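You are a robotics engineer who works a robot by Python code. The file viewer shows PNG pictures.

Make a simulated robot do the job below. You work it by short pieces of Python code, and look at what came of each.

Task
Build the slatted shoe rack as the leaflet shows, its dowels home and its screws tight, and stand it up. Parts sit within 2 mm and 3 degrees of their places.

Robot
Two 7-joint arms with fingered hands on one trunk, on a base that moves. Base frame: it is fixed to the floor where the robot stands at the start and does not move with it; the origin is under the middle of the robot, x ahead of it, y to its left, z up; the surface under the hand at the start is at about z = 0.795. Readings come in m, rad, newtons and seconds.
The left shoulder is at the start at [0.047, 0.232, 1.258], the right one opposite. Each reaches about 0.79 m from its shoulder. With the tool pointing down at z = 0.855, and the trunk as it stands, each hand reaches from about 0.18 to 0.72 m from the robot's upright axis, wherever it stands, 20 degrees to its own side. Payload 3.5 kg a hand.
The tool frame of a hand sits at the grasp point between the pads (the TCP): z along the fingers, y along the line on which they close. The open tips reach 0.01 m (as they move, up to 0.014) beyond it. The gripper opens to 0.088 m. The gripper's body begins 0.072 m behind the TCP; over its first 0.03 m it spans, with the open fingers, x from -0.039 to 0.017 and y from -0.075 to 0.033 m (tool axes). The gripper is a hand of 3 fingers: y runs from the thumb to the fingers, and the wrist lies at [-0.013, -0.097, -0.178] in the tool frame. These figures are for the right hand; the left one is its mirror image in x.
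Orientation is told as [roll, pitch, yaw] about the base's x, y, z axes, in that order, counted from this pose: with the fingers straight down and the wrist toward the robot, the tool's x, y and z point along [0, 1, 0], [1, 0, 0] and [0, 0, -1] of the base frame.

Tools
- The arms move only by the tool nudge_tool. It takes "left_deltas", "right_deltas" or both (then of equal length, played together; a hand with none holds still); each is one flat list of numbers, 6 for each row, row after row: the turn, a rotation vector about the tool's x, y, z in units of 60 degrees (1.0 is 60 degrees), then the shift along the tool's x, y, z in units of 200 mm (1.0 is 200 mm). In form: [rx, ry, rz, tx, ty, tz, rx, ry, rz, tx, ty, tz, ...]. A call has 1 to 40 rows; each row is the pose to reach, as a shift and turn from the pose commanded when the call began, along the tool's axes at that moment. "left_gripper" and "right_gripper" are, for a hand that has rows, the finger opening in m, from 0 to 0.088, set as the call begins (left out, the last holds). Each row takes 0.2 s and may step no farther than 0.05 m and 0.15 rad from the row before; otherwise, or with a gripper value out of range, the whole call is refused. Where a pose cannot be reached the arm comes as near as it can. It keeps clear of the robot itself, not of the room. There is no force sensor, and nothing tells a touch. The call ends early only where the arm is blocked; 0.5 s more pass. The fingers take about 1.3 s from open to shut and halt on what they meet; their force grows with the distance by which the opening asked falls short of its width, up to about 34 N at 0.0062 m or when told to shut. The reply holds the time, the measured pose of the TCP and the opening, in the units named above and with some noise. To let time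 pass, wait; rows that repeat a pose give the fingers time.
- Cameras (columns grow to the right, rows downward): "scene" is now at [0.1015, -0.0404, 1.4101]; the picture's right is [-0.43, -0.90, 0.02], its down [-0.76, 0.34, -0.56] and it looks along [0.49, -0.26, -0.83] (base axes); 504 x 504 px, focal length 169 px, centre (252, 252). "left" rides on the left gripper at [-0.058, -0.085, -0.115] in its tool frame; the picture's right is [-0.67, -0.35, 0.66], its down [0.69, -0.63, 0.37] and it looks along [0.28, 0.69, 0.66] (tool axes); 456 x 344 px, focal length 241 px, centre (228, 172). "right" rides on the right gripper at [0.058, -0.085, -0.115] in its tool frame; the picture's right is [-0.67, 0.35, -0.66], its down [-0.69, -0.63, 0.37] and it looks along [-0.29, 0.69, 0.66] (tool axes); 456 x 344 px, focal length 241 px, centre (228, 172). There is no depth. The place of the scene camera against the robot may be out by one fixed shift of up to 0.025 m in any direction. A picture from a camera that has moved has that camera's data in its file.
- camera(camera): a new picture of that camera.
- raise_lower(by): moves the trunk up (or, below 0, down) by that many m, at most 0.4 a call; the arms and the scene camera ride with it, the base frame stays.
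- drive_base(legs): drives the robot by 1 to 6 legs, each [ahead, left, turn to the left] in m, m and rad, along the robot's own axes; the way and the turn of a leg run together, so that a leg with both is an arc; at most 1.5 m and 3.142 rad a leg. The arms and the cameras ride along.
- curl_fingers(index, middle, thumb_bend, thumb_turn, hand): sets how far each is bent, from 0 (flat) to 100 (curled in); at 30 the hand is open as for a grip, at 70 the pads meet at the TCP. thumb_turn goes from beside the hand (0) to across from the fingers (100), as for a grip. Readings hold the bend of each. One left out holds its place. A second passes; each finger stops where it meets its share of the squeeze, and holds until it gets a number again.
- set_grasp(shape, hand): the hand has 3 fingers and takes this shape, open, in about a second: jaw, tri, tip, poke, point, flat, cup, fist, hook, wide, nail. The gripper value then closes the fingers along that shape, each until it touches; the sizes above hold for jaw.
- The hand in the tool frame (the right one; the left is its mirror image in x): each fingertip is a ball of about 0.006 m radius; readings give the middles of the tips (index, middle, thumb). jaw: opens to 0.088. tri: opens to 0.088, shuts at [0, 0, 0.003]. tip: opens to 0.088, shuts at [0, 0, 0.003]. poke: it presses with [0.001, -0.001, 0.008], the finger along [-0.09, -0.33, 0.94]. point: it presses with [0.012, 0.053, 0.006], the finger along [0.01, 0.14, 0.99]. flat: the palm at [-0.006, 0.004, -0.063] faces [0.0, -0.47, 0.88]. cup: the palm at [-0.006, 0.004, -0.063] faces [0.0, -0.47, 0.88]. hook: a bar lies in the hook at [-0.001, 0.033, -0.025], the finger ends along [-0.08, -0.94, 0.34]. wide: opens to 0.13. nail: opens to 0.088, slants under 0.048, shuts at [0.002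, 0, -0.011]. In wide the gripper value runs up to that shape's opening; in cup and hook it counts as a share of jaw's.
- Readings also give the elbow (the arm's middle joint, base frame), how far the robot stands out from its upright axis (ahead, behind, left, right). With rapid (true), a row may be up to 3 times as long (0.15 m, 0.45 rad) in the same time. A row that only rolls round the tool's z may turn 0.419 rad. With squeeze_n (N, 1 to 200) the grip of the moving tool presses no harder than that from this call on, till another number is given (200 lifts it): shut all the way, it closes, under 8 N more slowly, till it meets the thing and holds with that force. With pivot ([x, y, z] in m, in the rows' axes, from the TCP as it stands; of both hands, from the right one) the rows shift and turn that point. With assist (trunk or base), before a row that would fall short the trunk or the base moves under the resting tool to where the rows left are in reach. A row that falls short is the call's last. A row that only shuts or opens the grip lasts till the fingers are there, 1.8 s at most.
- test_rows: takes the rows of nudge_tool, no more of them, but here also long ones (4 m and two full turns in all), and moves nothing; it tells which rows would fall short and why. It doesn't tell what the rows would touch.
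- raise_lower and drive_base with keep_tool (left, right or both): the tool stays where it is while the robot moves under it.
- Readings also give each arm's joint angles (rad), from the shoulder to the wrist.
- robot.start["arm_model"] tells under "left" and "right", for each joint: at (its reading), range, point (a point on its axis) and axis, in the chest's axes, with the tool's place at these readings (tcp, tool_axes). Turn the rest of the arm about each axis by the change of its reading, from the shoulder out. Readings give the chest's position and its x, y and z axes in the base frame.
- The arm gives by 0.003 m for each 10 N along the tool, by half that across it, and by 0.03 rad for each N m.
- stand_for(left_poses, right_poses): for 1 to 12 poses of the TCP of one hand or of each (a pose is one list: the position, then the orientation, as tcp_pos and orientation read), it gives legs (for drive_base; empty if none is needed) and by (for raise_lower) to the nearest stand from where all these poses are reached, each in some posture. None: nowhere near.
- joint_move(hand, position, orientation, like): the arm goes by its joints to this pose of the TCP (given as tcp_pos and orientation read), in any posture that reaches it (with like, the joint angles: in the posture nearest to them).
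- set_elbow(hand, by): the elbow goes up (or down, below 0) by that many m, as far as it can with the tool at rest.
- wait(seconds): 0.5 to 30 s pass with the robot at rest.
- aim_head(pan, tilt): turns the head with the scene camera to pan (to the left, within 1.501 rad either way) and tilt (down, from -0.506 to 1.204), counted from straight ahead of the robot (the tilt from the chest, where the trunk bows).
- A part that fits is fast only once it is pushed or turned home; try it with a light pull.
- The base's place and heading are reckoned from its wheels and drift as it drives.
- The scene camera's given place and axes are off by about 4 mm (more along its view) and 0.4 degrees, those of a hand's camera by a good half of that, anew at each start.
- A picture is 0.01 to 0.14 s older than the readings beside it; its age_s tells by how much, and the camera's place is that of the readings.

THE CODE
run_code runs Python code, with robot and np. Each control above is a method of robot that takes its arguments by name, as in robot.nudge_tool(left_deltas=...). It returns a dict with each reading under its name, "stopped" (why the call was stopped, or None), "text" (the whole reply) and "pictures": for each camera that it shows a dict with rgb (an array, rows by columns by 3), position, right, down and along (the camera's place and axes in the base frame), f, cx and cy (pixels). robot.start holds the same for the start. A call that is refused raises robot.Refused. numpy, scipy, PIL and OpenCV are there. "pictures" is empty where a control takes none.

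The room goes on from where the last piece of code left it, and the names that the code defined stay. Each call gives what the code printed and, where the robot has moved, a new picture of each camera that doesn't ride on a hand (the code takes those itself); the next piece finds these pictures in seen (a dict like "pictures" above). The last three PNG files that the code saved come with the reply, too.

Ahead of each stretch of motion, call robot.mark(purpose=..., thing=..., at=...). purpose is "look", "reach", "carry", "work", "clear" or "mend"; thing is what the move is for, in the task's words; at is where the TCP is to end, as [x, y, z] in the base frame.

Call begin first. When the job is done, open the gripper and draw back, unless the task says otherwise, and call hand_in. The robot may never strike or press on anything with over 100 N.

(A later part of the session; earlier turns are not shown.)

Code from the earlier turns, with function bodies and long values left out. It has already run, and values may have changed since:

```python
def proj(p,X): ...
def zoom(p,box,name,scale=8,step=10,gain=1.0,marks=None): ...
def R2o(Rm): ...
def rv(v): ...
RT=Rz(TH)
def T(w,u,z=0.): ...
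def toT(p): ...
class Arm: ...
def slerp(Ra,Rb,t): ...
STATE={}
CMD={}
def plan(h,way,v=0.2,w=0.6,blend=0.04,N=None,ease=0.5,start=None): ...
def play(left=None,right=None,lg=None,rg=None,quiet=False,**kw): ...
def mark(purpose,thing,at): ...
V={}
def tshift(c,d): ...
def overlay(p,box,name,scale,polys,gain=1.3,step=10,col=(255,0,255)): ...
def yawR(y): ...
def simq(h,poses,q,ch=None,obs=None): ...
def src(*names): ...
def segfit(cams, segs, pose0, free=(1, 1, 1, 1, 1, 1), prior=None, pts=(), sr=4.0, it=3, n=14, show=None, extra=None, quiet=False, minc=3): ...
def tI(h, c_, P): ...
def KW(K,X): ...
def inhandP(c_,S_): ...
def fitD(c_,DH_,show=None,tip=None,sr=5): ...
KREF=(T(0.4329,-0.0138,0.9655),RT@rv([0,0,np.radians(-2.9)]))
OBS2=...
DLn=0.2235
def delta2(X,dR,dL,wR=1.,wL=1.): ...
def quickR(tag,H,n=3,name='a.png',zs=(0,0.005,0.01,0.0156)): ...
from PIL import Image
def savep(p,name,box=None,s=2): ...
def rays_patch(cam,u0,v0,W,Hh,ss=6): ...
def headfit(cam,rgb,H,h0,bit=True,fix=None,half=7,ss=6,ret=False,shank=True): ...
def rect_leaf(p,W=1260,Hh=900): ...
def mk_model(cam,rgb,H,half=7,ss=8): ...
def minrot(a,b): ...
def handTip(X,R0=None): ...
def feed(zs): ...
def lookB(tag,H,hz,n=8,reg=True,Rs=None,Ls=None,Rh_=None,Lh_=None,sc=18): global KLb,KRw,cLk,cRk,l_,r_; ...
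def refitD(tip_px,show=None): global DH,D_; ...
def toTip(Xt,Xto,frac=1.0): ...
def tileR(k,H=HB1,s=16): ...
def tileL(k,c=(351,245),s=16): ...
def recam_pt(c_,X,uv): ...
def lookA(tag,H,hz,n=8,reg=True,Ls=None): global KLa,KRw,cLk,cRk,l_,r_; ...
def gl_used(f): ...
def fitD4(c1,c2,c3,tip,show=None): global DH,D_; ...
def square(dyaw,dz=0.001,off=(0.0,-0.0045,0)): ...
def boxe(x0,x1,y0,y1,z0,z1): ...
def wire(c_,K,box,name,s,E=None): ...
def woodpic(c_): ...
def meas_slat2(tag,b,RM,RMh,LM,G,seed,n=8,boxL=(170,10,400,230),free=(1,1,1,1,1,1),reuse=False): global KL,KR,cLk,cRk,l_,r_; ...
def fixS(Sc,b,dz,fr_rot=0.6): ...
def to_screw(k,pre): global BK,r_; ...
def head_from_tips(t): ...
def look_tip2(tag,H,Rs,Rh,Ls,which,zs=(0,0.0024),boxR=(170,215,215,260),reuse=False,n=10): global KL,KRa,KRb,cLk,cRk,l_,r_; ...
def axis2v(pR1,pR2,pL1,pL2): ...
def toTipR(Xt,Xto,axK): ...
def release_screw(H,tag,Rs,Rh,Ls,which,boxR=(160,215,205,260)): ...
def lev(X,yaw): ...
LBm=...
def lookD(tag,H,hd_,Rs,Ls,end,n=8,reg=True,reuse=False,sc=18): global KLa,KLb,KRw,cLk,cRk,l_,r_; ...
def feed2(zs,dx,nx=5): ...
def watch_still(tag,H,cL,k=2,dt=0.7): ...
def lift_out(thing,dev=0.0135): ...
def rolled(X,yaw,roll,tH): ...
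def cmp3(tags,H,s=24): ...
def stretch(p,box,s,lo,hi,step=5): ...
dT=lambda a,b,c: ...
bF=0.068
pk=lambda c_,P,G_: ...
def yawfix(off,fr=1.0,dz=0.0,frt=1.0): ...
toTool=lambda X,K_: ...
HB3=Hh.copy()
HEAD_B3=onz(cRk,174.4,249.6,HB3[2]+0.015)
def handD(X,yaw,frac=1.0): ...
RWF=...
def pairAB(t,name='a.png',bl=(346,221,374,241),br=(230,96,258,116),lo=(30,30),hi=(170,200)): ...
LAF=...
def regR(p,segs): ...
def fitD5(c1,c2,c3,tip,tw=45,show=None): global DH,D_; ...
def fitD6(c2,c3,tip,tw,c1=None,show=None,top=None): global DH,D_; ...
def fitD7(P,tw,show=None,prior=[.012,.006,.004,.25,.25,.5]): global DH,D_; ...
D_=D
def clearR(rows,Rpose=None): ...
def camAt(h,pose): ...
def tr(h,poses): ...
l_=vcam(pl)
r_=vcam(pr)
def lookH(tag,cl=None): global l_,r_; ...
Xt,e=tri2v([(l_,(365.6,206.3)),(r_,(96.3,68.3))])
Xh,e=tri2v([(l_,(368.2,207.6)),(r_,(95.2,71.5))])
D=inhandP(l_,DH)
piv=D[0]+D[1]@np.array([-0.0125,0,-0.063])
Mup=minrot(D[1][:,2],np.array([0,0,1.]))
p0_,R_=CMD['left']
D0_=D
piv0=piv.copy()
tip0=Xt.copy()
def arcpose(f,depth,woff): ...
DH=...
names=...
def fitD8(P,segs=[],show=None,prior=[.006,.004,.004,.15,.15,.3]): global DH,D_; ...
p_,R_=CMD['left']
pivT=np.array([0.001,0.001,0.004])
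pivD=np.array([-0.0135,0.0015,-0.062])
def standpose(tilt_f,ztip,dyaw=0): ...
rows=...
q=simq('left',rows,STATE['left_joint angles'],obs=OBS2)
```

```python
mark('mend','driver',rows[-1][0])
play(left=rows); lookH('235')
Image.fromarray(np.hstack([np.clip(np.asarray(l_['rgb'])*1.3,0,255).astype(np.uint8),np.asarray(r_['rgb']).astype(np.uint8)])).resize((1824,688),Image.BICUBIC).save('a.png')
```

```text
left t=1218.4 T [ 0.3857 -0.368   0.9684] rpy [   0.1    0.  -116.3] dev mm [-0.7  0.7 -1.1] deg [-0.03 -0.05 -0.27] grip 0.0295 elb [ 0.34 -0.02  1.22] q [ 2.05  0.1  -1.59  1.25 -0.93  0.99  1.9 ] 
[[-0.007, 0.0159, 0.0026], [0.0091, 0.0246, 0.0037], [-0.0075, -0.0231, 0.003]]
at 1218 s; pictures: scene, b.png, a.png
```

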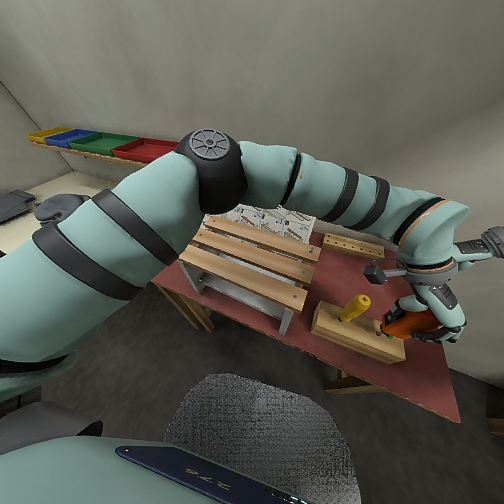

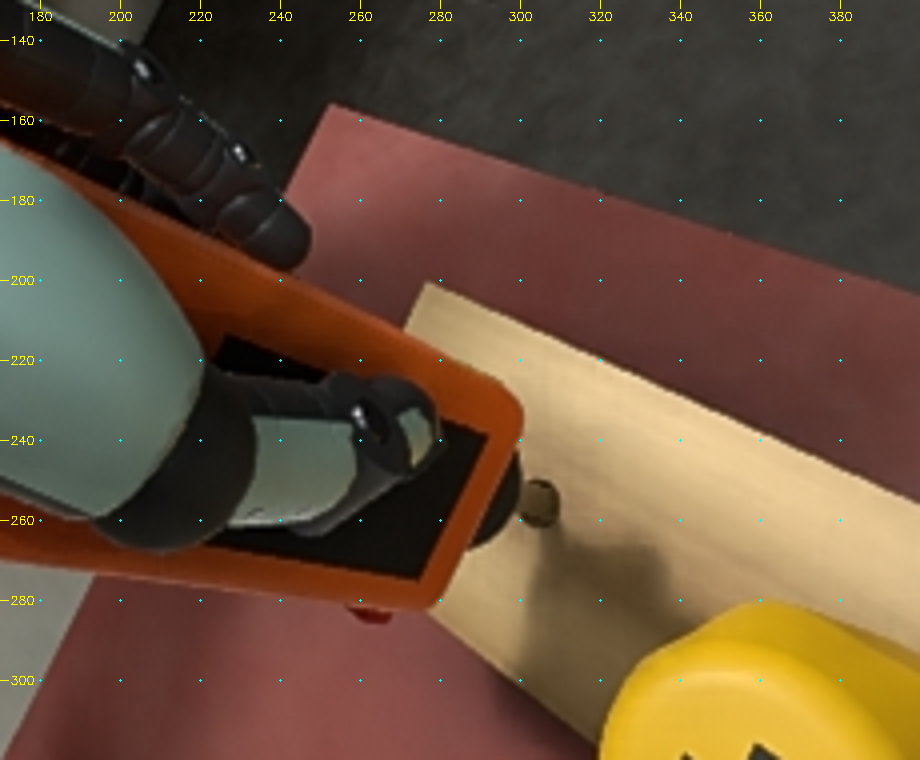

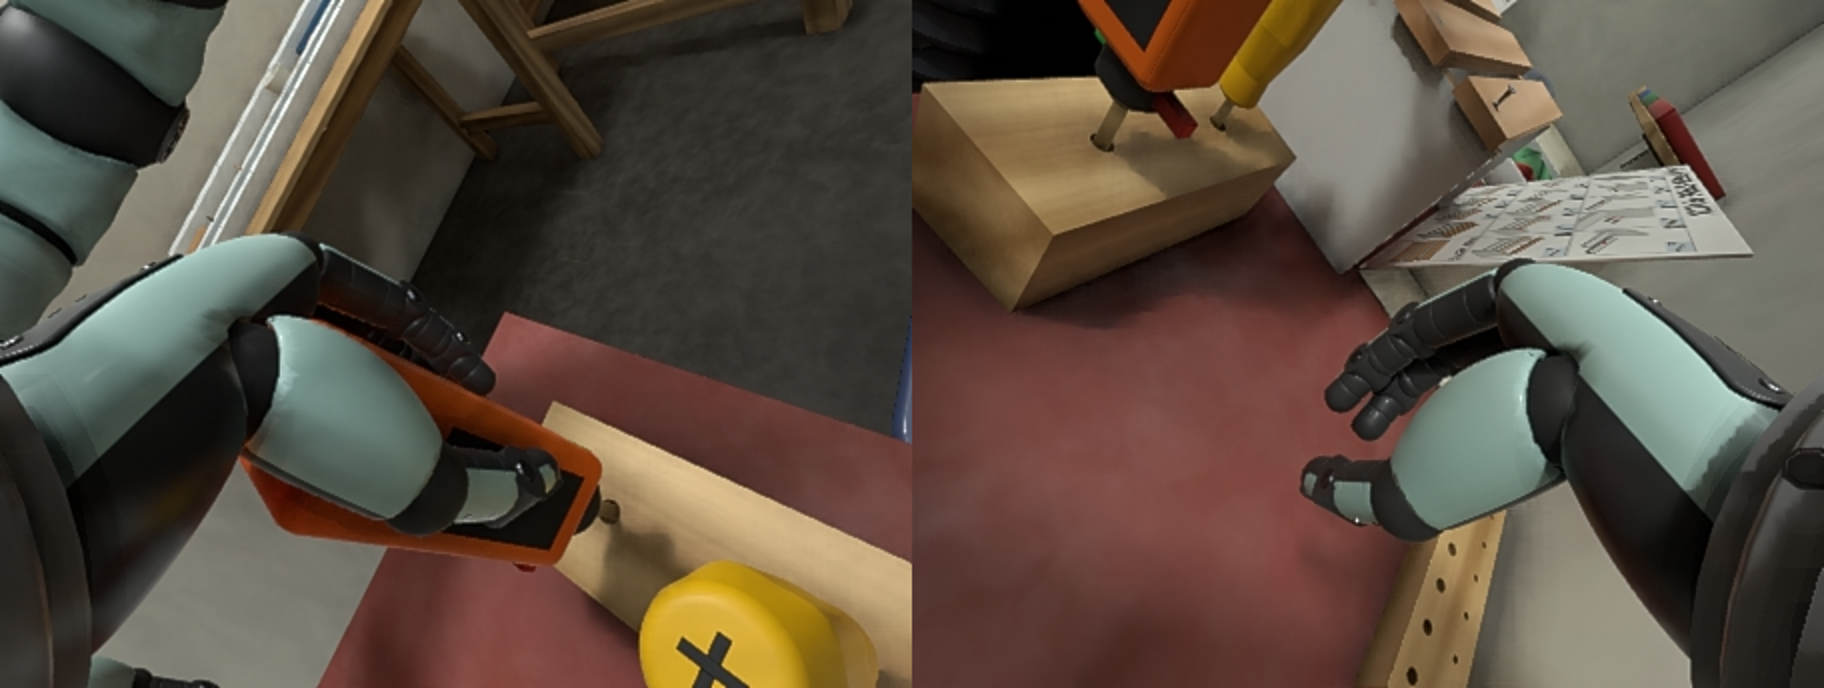

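```python
Rd=rv([0,0,np.radians(-15)])@minrot(D_[1][:,2],np.array([0,0,1.]))@D_[1]
DH=tI('left',l_,(T(0.4005,-0.371,0.803+DLn),Rd))
fitD8({'c1':(226.5,213.3),'c2':(292.2,238.8),'c3':(275,275)},show='a.png')
print('driver yaw',np.degrees(np.arctan2(*(RT.T@-D_[1][:,1])[[1,0]])))
print([k for k in V.keys() if k.startswith('L')][-80:])
```

```text
fit T [ 0.3982 -0.3672  1.0304] d mm [-0.1  0.9  0.9] deg [-0.3   0.02 -0.04] sd [0.47 1.74 1.65 0.62 0.23 0.9 ] |  | pts [[-0.0, -0.0], [-0.1, 0.1], [0.1, -0.1]]
top in tool [ 0.0109 -0.0062 -0.062 ] axis in tool [0.011 0.006 1.   ] twist 26.5 axis T [-0.008  0.011  1.   ] tip T [ 0.3999 -0.3697  0.8069] top T [ 0.3982 -0.3672  1.0304]
tips in driver frame [[-0.0263, -0.0111, -0.0646], [-0.0158, -0.0261, -0.0659], [-0.0094, 0.024, -0.0647]]
driver yaw -89.67569523663317
['L173_2', 'L174_0', 'L174_1', 'L175', 'L176', 'L177', 'L178', 'L179', 'L179b', 'L180', 'L181', 'L182', 'L183', 'L184', 'L185', 'L186_0', 'L186_1', 'L186_2', 'L187_0', 'L187_1', 'L187_2', 'L188', 'L189', 'L191', 'L192', 'L193', 'L194', 'L195', 'L196', 'L197', 'L198', 'L199', 'L200', 'L201', 'L202', 'L203', 'L204', 'L205', 'L206', 'L207', 'L208', 'L209', 'L210', 'L211', 'L212', 'L213', 'L214', 'L215', 'L216', 'L217', 'L218_0', 'L218_1', 'L218_2', 'L218_3', 'L218', 'L219', 'L219b', 'L220', 'L221', 'L222', 'L223_0', 'L223_1', 'L223_2', 'L224_0', 'L224_1', 'L224_2', 'L225_0', 'L225_1', 'L225_2', 'L226', 'L227_0', 'L227_1', 'L228', 'L229', 'L230', 'L231', 'L232', 'L233', 'L234', 'L235']
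at 1218 s; pictures: a.png
```

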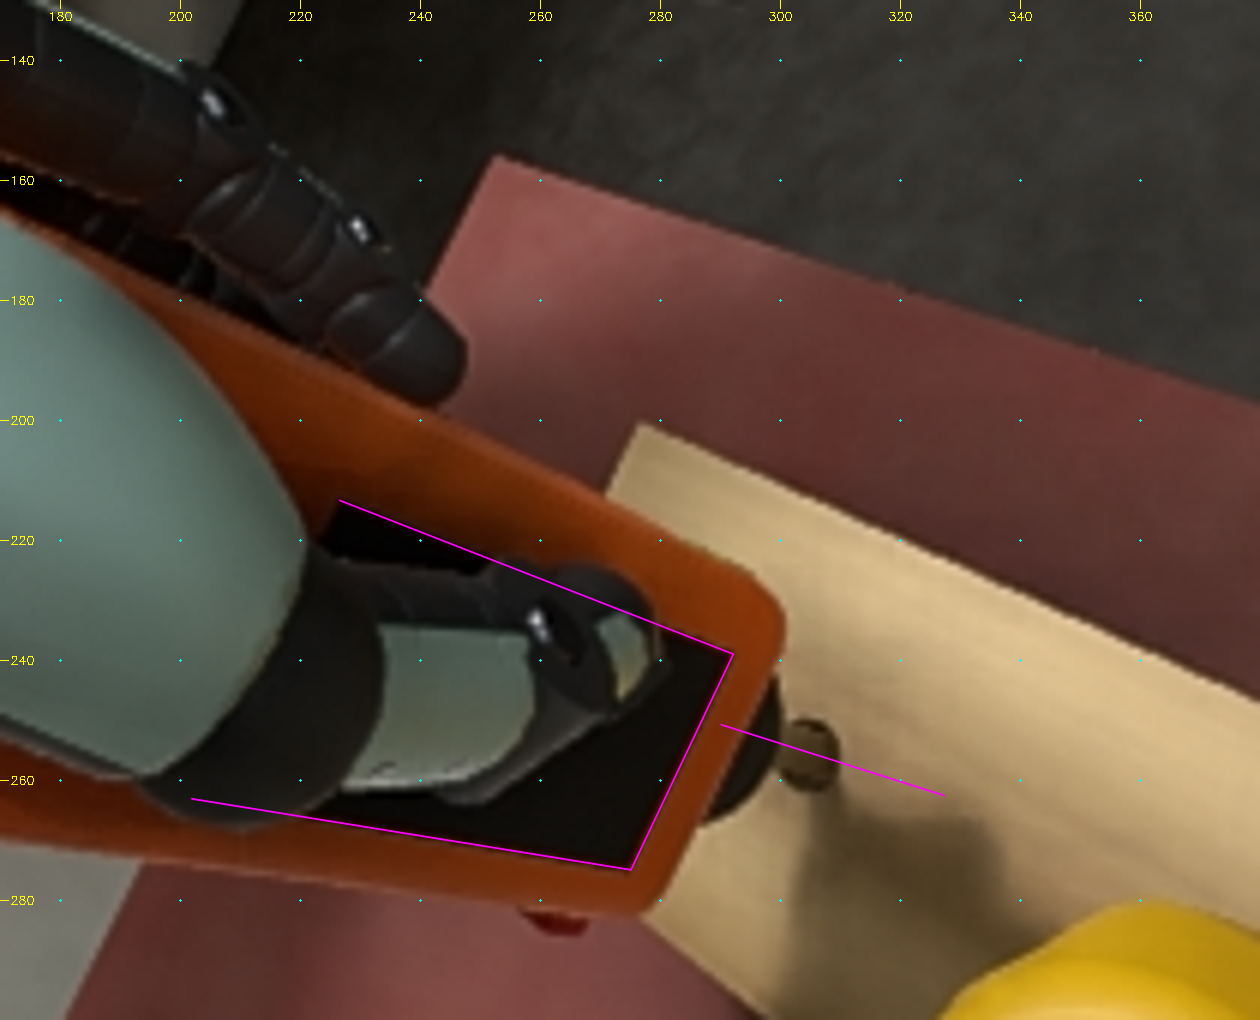

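```python
for k,p in V.items():
    if isinstance(p,dict) and p.get('cam')=='left' and 'tcp' in p:
        t=toT(p['tcp'][0])
        if abs(t[0]-0.40)<0.03 and abs(t[1]+0.368)<0.04 and t[2]>0.95 and t[2]<1.12:
            print(k,t.round(4),np.degrees(R2o(RT.T@p['tcp'][1])).round(1),p['tips'].tolist())
for k in ['L175','L185','L191','L200','L210','L215','L220']:
    p=V[k]; print(k,toT(p['tcp'][0]).round(4),np.degrees(R2o(RT.T@p['tcp'][1])).round(1),p['tips'].tolist())
```

```text
L80 [ 0.4252 -0.3411  1.0691] [ -0.2   0.6 -81.5] [[-0.0077, 0.0306, 0.004], [0.0066, 0.0309, 0.0018], [-0.0005, -0.0317, 0.0031]]
L81 [ 0.4023 -0.3667  1.0356] [ -0.2   0.1 -89.2] [[-0.0087, 0.0415, 0.0042], [0.0067, 0.0408, 0.0033], [-0.0004, -0.041, 0.0028]]
L82 [ 0.4028 -0.3705  0.9777] [ -0.1   0.1 -89.5] [[-0.0087, 0.0415, 0.0042], [0.0067, 0.0408, 0.0033], [-0.0004, -0.041, 0.0028]]
L83 [ 0.4003 -0.368   0.9772] [ -0.2   0.1 -89.3] [[-0.0079, 0.0228, 0.0032], [0.0063, 0.0258, 0.0037], [-0.0003, -0.0295, 0.0025]]
L84 [ 0.4017 -0.3697  1.0612] [  0.3   1.9 -89.3] [[-0.008, 0.022, 0.0035], [0.0083, 0.023, 0.0032], [0.0016, -0.0272, 0.0019]]
L234 [ 0.4219 -0.3712  1.014 ] [   0.3   -0.1 -101. ] [[-0.007, 0.0159, 0.0026], [0.0089, 0.0243, 0.0041], [-0.0075, -0.0231, 0.003]]
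L235 [ 0.3857 -0.368   0.9684] [   0.1    0.  -116.3] [[-0.007, 0.0159, 0.0026], [0.0091, 0.0246, 0.0037], [-0.0075, -0.0231, 0.003]]
L175 [ 0.4311 -0.1667  1.1742] [  0.1   0.1 -75.1] [[-0.006, 0.024, 0.0043], [0.0074, 0.0198, 0.003], [-0.0092, -0.0268, 0.0022]]
L185 [0.4454 0.1249 1.1475] [  2.8   1.1 -99.5] [[-0.0054, 0.024, 0.0045], [0.011, 0.0168, 0.0018], [-0.0173, -0.0247, 0.0019]]
L191 [0.5328 0.2704 1.108 ] [  0.4  -0.2 -89.9] [[-0.006, 0.024, 0.0037], [0.0081, 0.0198, 0.0033], [-0.0083, -0.0275, 0.0033]]
L200 [0.5329 0.2703 1.108 ] [  0.4  -0.2 -89.9] [[-0.006, 0.024, 0.0037], [0.0081, 0.0198, 0.0033], [-0.0083, -0.0275, 0.0033]]
L210 [0.5331 0.2693 1.109 ] [  0.4  -0.2 -89.9] [[-0.006, 0.024, 0.0037], [0.0077, 0.0218, 0.0025], [-0.0083, -0.0275, 0.0033]]
L215 [0.5083 0.1246 1.1614] [  0.1   0.1 -88. ] [[-0.0073, 0.023, 0.0031], [0.0073, 0.0218, 0.0033], [-0.0014, -0.0291, 0.0026]]
L220 [0.5113 0.1253 1.1561] [  0.6  -0.1 -88. ] [[-0.0065, 0.0231, 0.0042], [0.0085, 0.0178, 0.0027], [-0.0166, -0.0254, 0.0016]]
at 1218 s; pictures: none, as the robot has not moved
```

```python
p_,R_=CMD['left']
mark('mend','driver',T(0.4003,-0.368,0.977))
play(left=[(p_-[0,0,0.0025],R_),(p_-[0,0,0.004],R_)])
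play(left=[CMD['left']]*2+plan('left',[(T(0.4003,-0.3695,0.977),yawR(-89.5))],N=7),lg=0.072)
lookH('236')
DH=tI('left',l_,(T(0.4003,-0.369,1.023),D_[1]))
overlay(l_,(170,130,380,300),'a.png',6,pk(l_,inhandP(l_,DH),[(names['c1'],names['c2']),(names['c2'],names['c3']),(names['c3'],names['c4']),([0,0,-0.14],[0,0,-DLn])]),step=20)
zoom(V['L82'],(170,130,400,320),'c.png',scale=4,step=20,gain=1.4)
```

```text
left t=1219.0 T [ 0.3872 -0.3682  0.9643] rpy [   0.1   -0.1 -116.2] dev mm [ 0.7  0.5 -1.2] deg [-0.13 -0.   -0.16] grip 0.0295 elb [ 0.34 -0.02  1.22] q [ 2.05  0.1  -1.6   1.25 -0.93  0.99  1.9 ] 
left t=1222.2 T [ 0.3999 -0.3691  0.9784] rpy [ -0.1   0.1 -89.2] dev mm [-0.4  0.4  1.4] deg [0.11 0.06 0.27] grip 0.0716 elb [ 0.33 -0.02  1.27] q [ 2.23  0.17 -1.75  1.44 -0.9   0.57  2.6 ] 
[[-0.0062, 0.0406, 0.0043], [0.0082, 0.0411, 0.0024], [-0.0005, -0.0429, 0.0018]]
at 1222 s; pictures: scene, b.png, a.png, c.png
```

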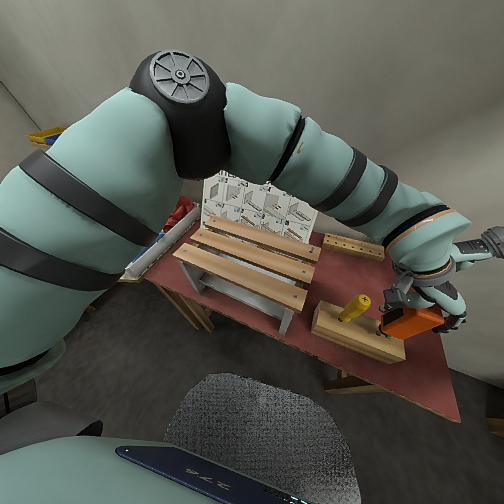

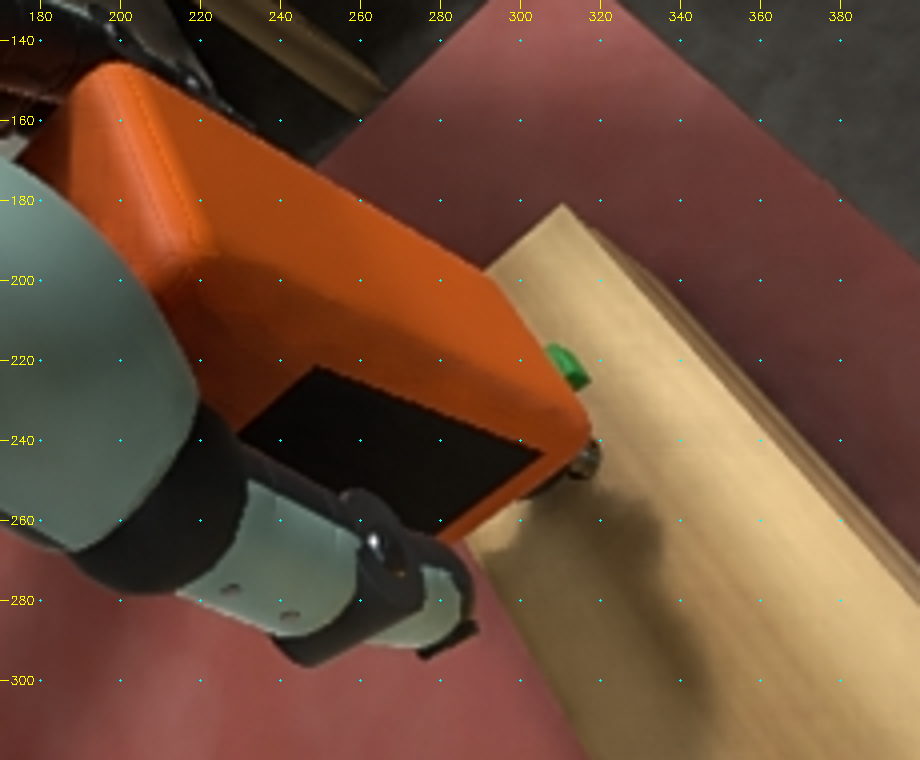

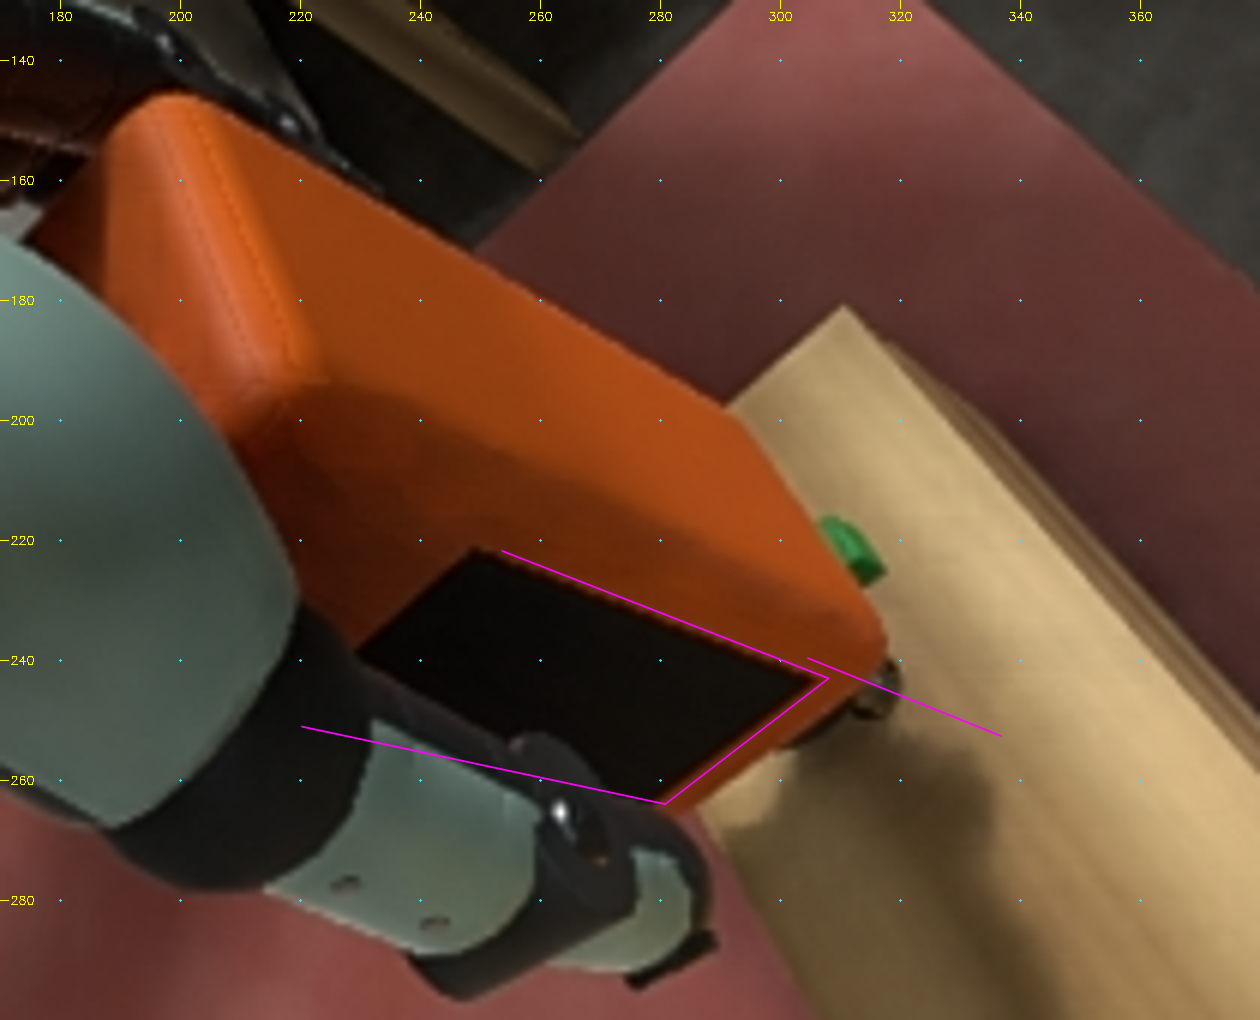

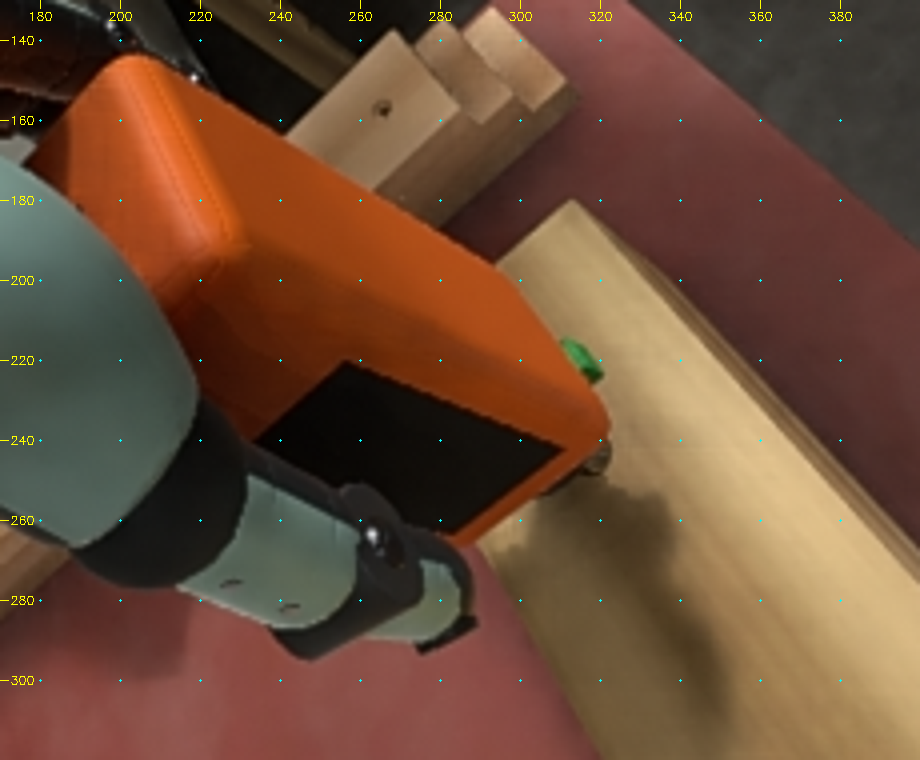

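```python
fitD8({'c1':(249.2,221.2),'c2':(305.7,243.2)})
DH,D_=fitD(l_,DH,show=((170,130,380,300),'a.png',6),sr=3)
print(toT(D_[0]).round(4))
for k in ['L83','L84']:
    pass
zoom(V['L83'],(170,130,400,320),'b.png',scale=4,step=20,gain=1.4); zoom(V['L84'],(170,130,400,320),'c.png',scale=4,step=20,gain=1.4)
```

```text
fit T [ 0.4018 -0.3702  1.0242] d mm [ 0. -0.  0.] deg [0. 0. 0.] sd [2.88 2.14 2.34 0.56 0.45 6.84] |  | pts [[0.0, 0.0], [-0.0, -0.0]]
top in tool [ 0.0019  0.0011 -0.0458] axis in tool [0.004 0.002 1.   ] twist -0.2 axis T [-0.003  0.     1.   ] tip T [ 0.4025 -0.3703  0.8007] top T [ 0.4018 -0.3702  1.0242]
tips in driver frame [[-0.0082, -0.0395, -0.0502], [0.0062, -0.0399, -0.0483], [-0.0027, 0.044, -0.0475]]
fit T [ 0.4009 -0.3702  1.0249] d mm [ 0.  -0.  -0.1] deg [ 0.01  0.02 -0.01] sd [0.28 0.56 0.74 0.19 0.17 0.26] | 0:4 0.00/0.11 0:6 0.02/0.12 0:10 0.02/0.13 1:10 -0.04/0.23 | pts []
top in tool [ 0.001   0.001  -0.0465] axis in tool [-0.006 -0.002  1.   ] twist -2.8 axis T [ 0.007 -0.004  1.   ] tip T [ 0.3994 -0.3694  0.8014] px [339.4 252.6]
[ 0.4009 -0.3702  1.0249]
at 1222 s; pictures: a.png, b.png, c.png
```

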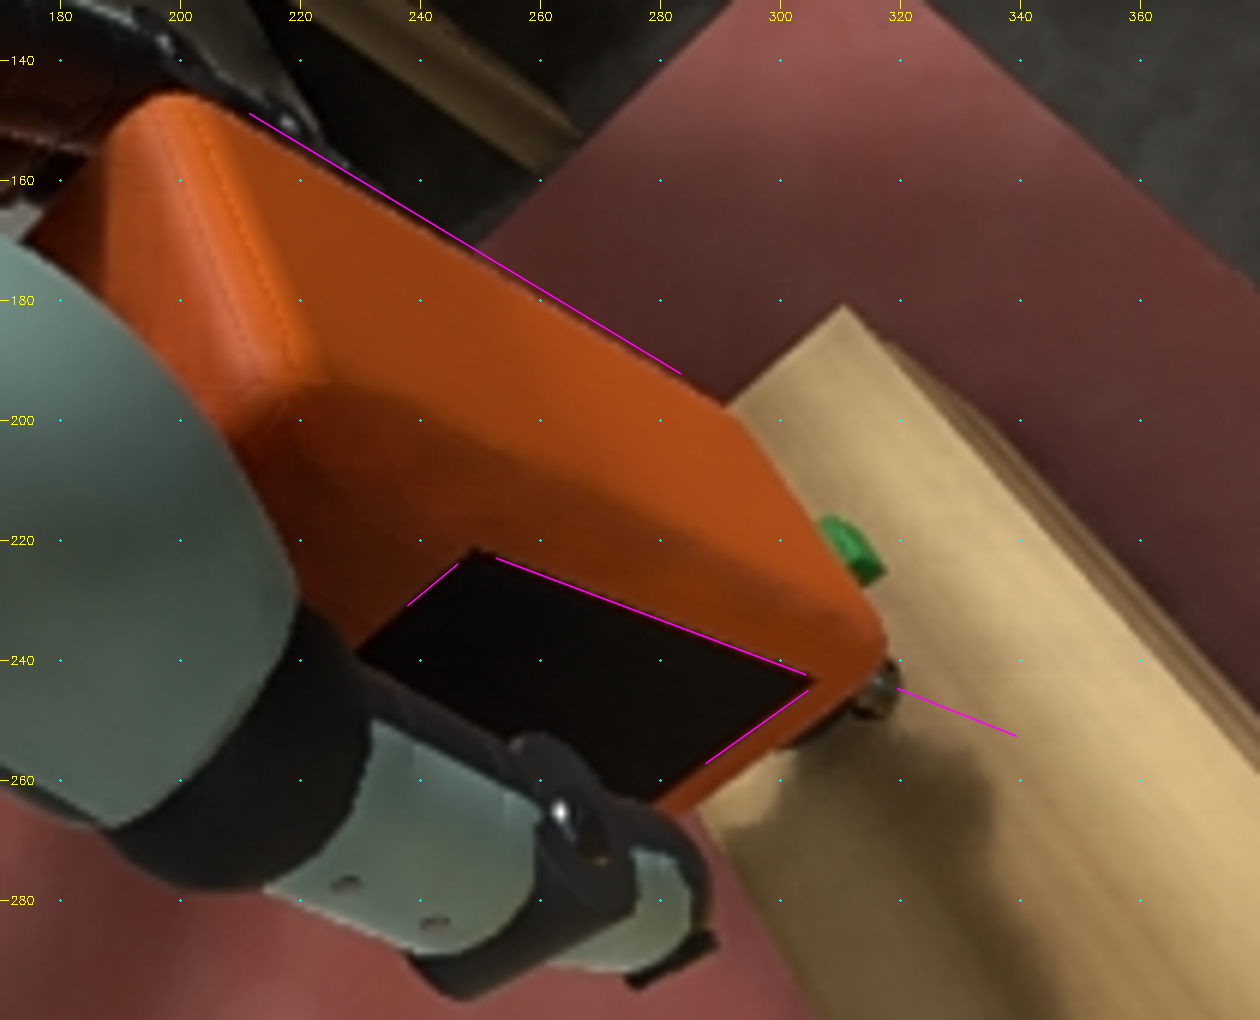

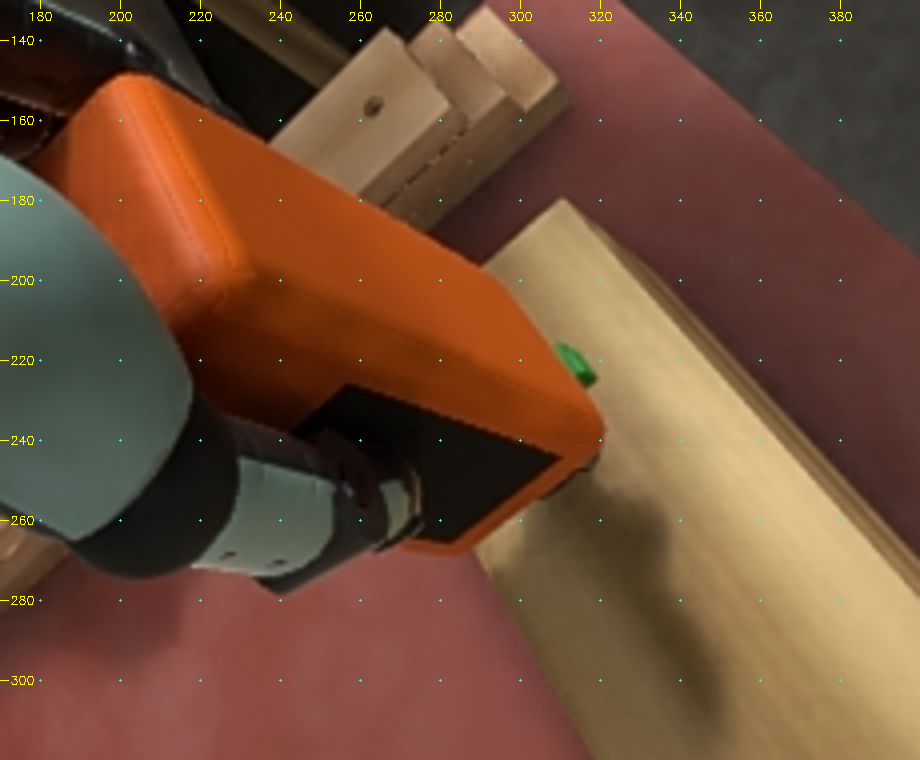

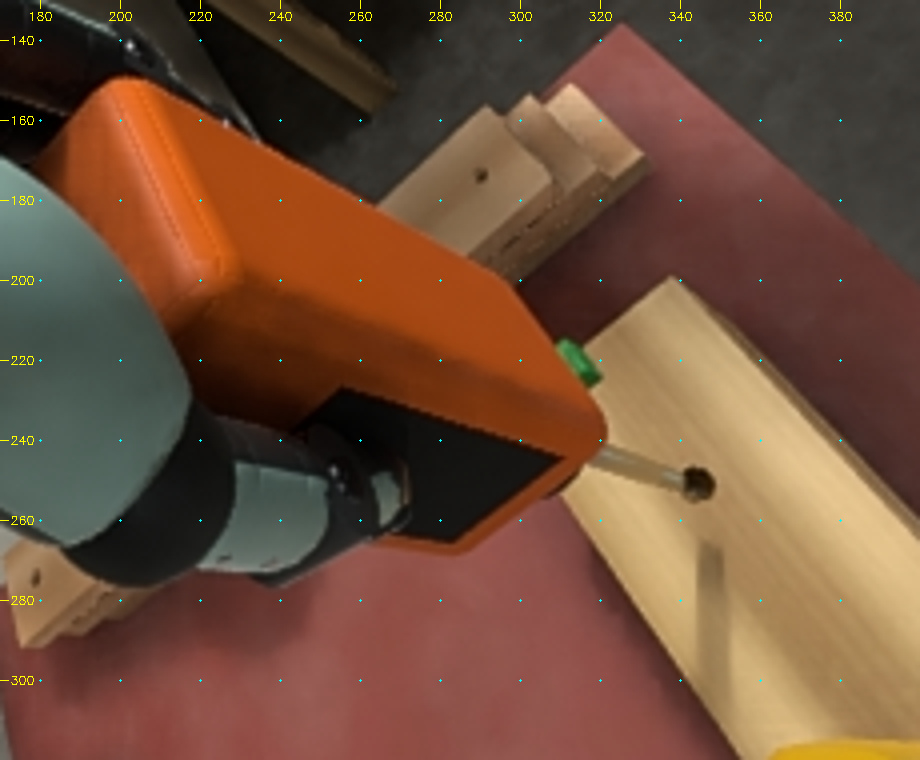

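```python
g_=tshift(CMD['left'],[0.0018,0.003,0.0005])
mark('mend','driver',g_[0])
play(left=[g_]*4,lg=0.0,squeeze_n=9)
lookH('237')
DH=(np.array([-0.001,-0.003,-0.0465]),DH[1])
DH,D_=fitD(l_,DH,show=((170,130,380,300),'a.png',6),sr=4)
```

```text
left t=1223.5 T [ 0.402  -0.3723  0.9764] rpy [ -0.1   0.1 -89.5] dev mm [-0.1  0.2 -0.1] deg [0.06 0.06 0.04] grip 0.0425 elb [ 0.33 -0.02  1.27] q [ 2.23  0.16 -1.75  1.43 -0.9   0.58  2.59] 
[[-0.0065, 0.0266, 0.0043], [0.008, 0.0254, 0.0029], [0.0002, -0.0279, 0.0027]]
fit T [ 0.4018 -0.3708  1.0232] d mm [ 0.  -0.1 -0.1] deg [ 0.03  0.01 -0.07] sd [0.27 0.55 0.75 0.19 0.17 0.26] | 0:4 -0.02/0.05 0:6 0.05/0.14 0:10 0.04/0.15 1:10 -0.04/0.20 | pts []
top in tool [-0.0002 -0.0016 -0.0468] axis in tool [-0.008 -0.005  1.   ] twist -2.9 axis T [ 0.008 -0.006  1.   ] tip T [ 0.4    -0.3695  0.7997] px [342.5 254.2]
at 1223 s; pictures: scene, b.png, a.png
```

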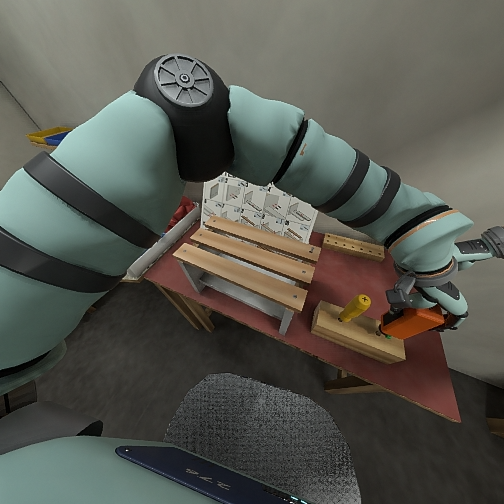

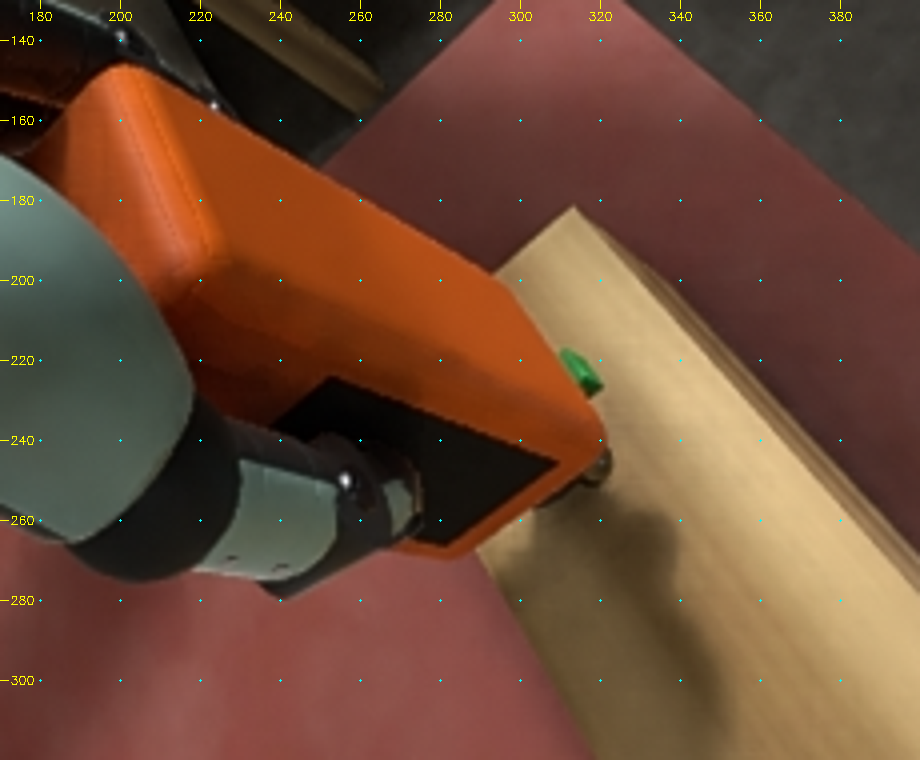

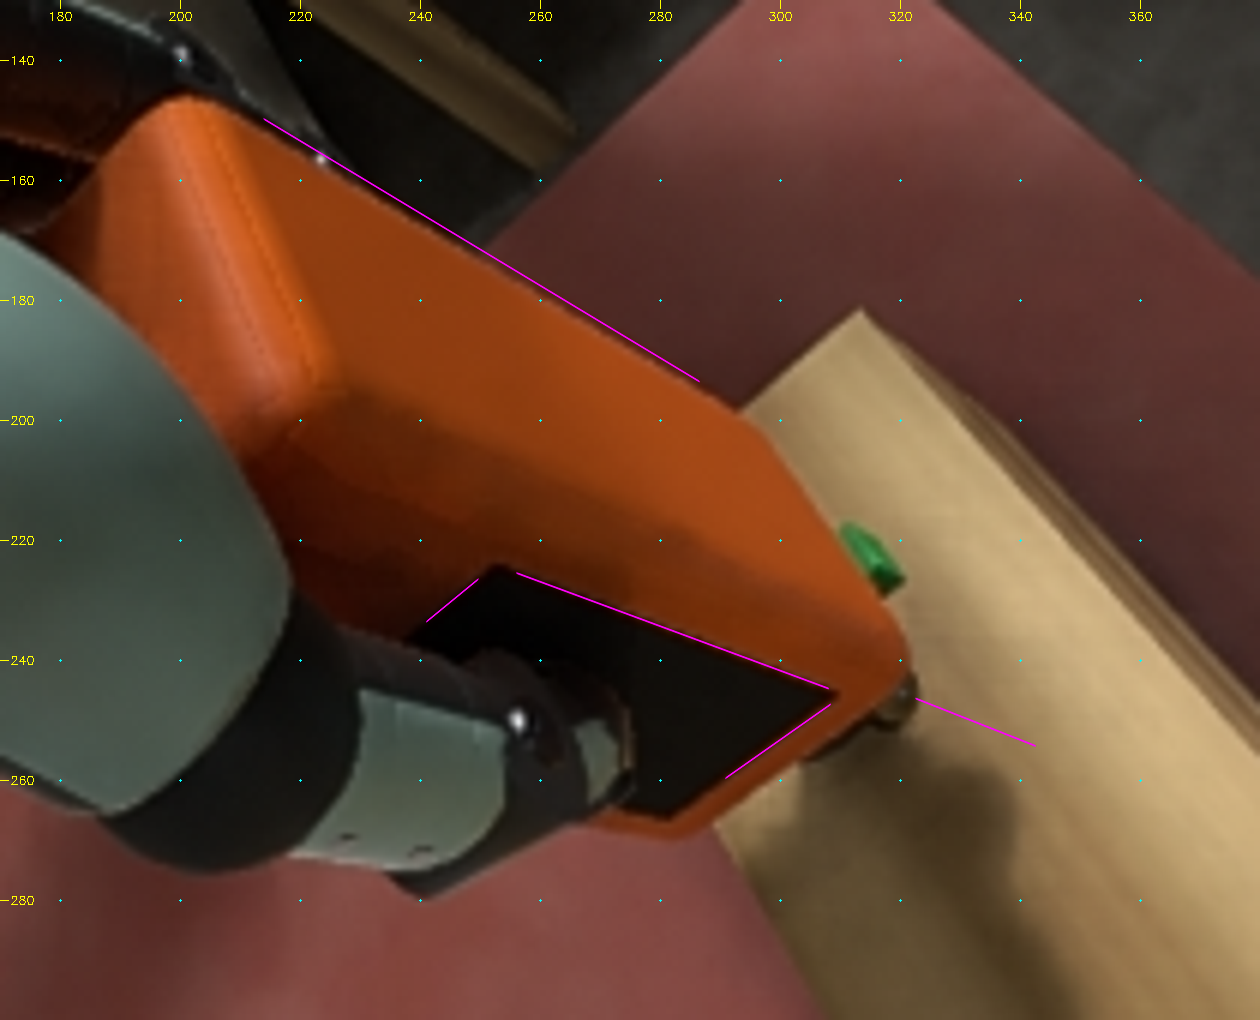

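```python
last=None
for k,p in V.items():
    if isinstance(p,dict) and p.get('cam')=='right' and 'tcp' in p and k[1:4].isdigit() and int(k[1:4])>=150:
        t=toT(p['tcp'][0])
        if last is None or np.linalg.norm(t-last)>0.005: print(k,t.round(3),np.degrees(R2o(RT.T@p['tcp'][1])).round(0),'cam',toT(p['position']).round(3))
        last=t
print(toT(HB3).round(4),toT(HEAD_B3).round(4),toT(KW(KREF,[bF,-0.149,0.014])).round(4))
print('RWF',RWF); print('LBm',LBm); print('LAF',LAF)
zoom(r_,(230,0,350,100),'a.png',scale=10,gain=1.1,marks=proj(r_,[HB3,HEAD_B3]))
print(toT(r_['position']))
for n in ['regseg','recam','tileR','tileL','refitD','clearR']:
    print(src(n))
```

```text
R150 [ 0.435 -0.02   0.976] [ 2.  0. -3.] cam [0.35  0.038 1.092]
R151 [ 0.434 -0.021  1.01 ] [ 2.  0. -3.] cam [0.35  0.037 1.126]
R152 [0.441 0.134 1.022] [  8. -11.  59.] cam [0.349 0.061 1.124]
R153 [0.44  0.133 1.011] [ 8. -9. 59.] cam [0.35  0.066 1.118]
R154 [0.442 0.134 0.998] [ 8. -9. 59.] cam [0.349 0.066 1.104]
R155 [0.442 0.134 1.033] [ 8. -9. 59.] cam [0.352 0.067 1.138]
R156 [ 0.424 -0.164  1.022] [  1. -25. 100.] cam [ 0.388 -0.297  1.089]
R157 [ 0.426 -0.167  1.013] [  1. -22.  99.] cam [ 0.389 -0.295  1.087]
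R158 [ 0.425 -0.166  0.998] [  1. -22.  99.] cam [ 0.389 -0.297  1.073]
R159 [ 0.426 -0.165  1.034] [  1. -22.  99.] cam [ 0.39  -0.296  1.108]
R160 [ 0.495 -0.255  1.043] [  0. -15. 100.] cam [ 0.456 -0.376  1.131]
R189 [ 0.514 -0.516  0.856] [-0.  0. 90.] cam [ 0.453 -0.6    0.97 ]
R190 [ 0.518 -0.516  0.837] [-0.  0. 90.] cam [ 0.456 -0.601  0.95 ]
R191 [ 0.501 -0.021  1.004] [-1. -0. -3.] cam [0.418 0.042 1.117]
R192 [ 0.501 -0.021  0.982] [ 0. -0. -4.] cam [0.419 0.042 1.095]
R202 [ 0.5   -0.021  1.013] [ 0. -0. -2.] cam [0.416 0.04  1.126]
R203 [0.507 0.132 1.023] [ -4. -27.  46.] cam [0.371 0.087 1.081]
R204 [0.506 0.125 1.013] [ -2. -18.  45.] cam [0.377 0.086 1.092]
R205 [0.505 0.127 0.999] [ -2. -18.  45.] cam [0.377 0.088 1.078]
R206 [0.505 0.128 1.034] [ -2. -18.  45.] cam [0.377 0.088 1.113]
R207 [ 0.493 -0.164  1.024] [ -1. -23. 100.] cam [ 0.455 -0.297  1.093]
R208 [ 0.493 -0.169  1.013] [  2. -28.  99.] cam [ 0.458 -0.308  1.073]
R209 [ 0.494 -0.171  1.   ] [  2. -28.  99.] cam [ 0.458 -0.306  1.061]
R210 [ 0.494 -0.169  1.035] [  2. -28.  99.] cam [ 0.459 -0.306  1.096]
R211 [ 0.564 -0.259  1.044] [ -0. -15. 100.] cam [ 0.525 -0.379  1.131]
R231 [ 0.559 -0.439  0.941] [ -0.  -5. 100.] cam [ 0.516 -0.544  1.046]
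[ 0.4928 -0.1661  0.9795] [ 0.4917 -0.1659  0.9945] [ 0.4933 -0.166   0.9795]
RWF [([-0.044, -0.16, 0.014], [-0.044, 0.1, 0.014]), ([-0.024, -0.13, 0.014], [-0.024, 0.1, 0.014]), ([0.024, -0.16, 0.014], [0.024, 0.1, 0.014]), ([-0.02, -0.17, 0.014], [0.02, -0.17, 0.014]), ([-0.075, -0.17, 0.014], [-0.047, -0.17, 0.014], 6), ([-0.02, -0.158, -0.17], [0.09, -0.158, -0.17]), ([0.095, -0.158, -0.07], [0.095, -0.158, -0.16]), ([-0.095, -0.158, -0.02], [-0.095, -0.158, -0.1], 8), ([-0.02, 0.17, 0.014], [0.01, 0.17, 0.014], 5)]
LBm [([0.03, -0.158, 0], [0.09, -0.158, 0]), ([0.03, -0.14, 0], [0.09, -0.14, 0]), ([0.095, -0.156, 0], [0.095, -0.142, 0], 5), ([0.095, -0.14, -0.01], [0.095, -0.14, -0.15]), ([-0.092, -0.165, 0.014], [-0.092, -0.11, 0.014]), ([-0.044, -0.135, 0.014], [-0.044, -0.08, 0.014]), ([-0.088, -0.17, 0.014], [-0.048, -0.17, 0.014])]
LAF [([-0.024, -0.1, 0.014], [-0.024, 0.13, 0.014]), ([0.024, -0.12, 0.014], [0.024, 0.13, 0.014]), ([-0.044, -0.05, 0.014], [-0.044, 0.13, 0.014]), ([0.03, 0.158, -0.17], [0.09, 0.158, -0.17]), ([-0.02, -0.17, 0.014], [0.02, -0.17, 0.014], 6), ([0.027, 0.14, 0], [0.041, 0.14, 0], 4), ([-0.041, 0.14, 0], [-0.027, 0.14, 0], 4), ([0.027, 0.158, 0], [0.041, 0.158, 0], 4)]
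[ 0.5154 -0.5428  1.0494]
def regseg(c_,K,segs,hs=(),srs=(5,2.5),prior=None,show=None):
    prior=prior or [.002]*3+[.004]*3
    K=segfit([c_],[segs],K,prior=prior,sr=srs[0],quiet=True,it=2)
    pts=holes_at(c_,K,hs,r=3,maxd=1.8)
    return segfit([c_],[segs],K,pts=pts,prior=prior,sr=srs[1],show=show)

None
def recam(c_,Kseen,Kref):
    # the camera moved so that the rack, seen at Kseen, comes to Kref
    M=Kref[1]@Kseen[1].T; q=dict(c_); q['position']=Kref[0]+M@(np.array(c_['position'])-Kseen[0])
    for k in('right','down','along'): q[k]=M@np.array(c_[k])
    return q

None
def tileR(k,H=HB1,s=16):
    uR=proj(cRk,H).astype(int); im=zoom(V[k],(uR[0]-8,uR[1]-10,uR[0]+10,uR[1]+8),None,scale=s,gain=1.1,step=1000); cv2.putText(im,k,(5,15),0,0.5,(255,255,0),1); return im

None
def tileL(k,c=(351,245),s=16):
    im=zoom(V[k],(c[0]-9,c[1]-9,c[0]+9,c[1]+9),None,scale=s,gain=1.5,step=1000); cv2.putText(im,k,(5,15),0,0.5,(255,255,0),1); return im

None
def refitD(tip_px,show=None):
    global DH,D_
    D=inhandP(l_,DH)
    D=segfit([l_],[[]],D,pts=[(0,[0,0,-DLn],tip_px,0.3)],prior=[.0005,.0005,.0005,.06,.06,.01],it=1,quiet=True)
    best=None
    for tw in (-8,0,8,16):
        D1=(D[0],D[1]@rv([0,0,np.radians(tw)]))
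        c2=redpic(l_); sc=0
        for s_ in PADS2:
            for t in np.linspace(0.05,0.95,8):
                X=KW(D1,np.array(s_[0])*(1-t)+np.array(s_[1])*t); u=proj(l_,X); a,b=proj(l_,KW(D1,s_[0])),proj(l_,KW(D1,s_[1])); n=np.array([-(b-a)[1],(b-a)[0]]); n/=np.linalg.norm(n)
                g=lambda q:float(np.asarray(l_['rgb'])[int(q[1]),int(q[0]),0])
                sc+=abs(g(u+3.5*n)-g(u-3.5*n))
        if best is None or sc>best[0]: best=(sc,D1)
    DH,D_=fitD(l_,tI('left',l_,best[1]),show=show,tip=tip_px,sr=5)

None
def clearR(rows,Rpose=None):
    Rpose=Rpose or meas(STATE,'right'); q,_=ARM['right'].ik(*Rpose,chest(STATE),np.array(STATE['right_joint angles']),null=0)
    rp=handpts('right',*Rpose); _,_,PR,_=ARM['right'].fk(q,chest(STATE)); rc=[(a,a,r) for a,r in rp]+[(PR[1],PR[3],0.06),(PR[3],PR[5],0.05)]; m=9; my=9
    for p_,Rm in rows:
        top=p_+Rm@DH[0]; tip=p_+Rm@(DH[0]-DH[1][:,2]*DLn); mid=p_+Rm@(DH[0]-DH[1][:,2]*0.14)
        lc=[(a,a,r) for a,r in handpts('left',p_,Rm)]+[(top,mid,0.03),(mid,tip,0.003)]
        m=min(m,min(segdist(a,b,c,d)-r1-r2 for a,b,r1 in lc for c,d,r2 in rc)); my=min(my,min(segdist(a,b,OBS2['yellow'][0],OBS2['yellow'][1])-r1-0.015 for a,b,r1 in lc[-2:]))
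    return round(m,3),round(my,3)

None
at 1223 s; pictures: a.png
```

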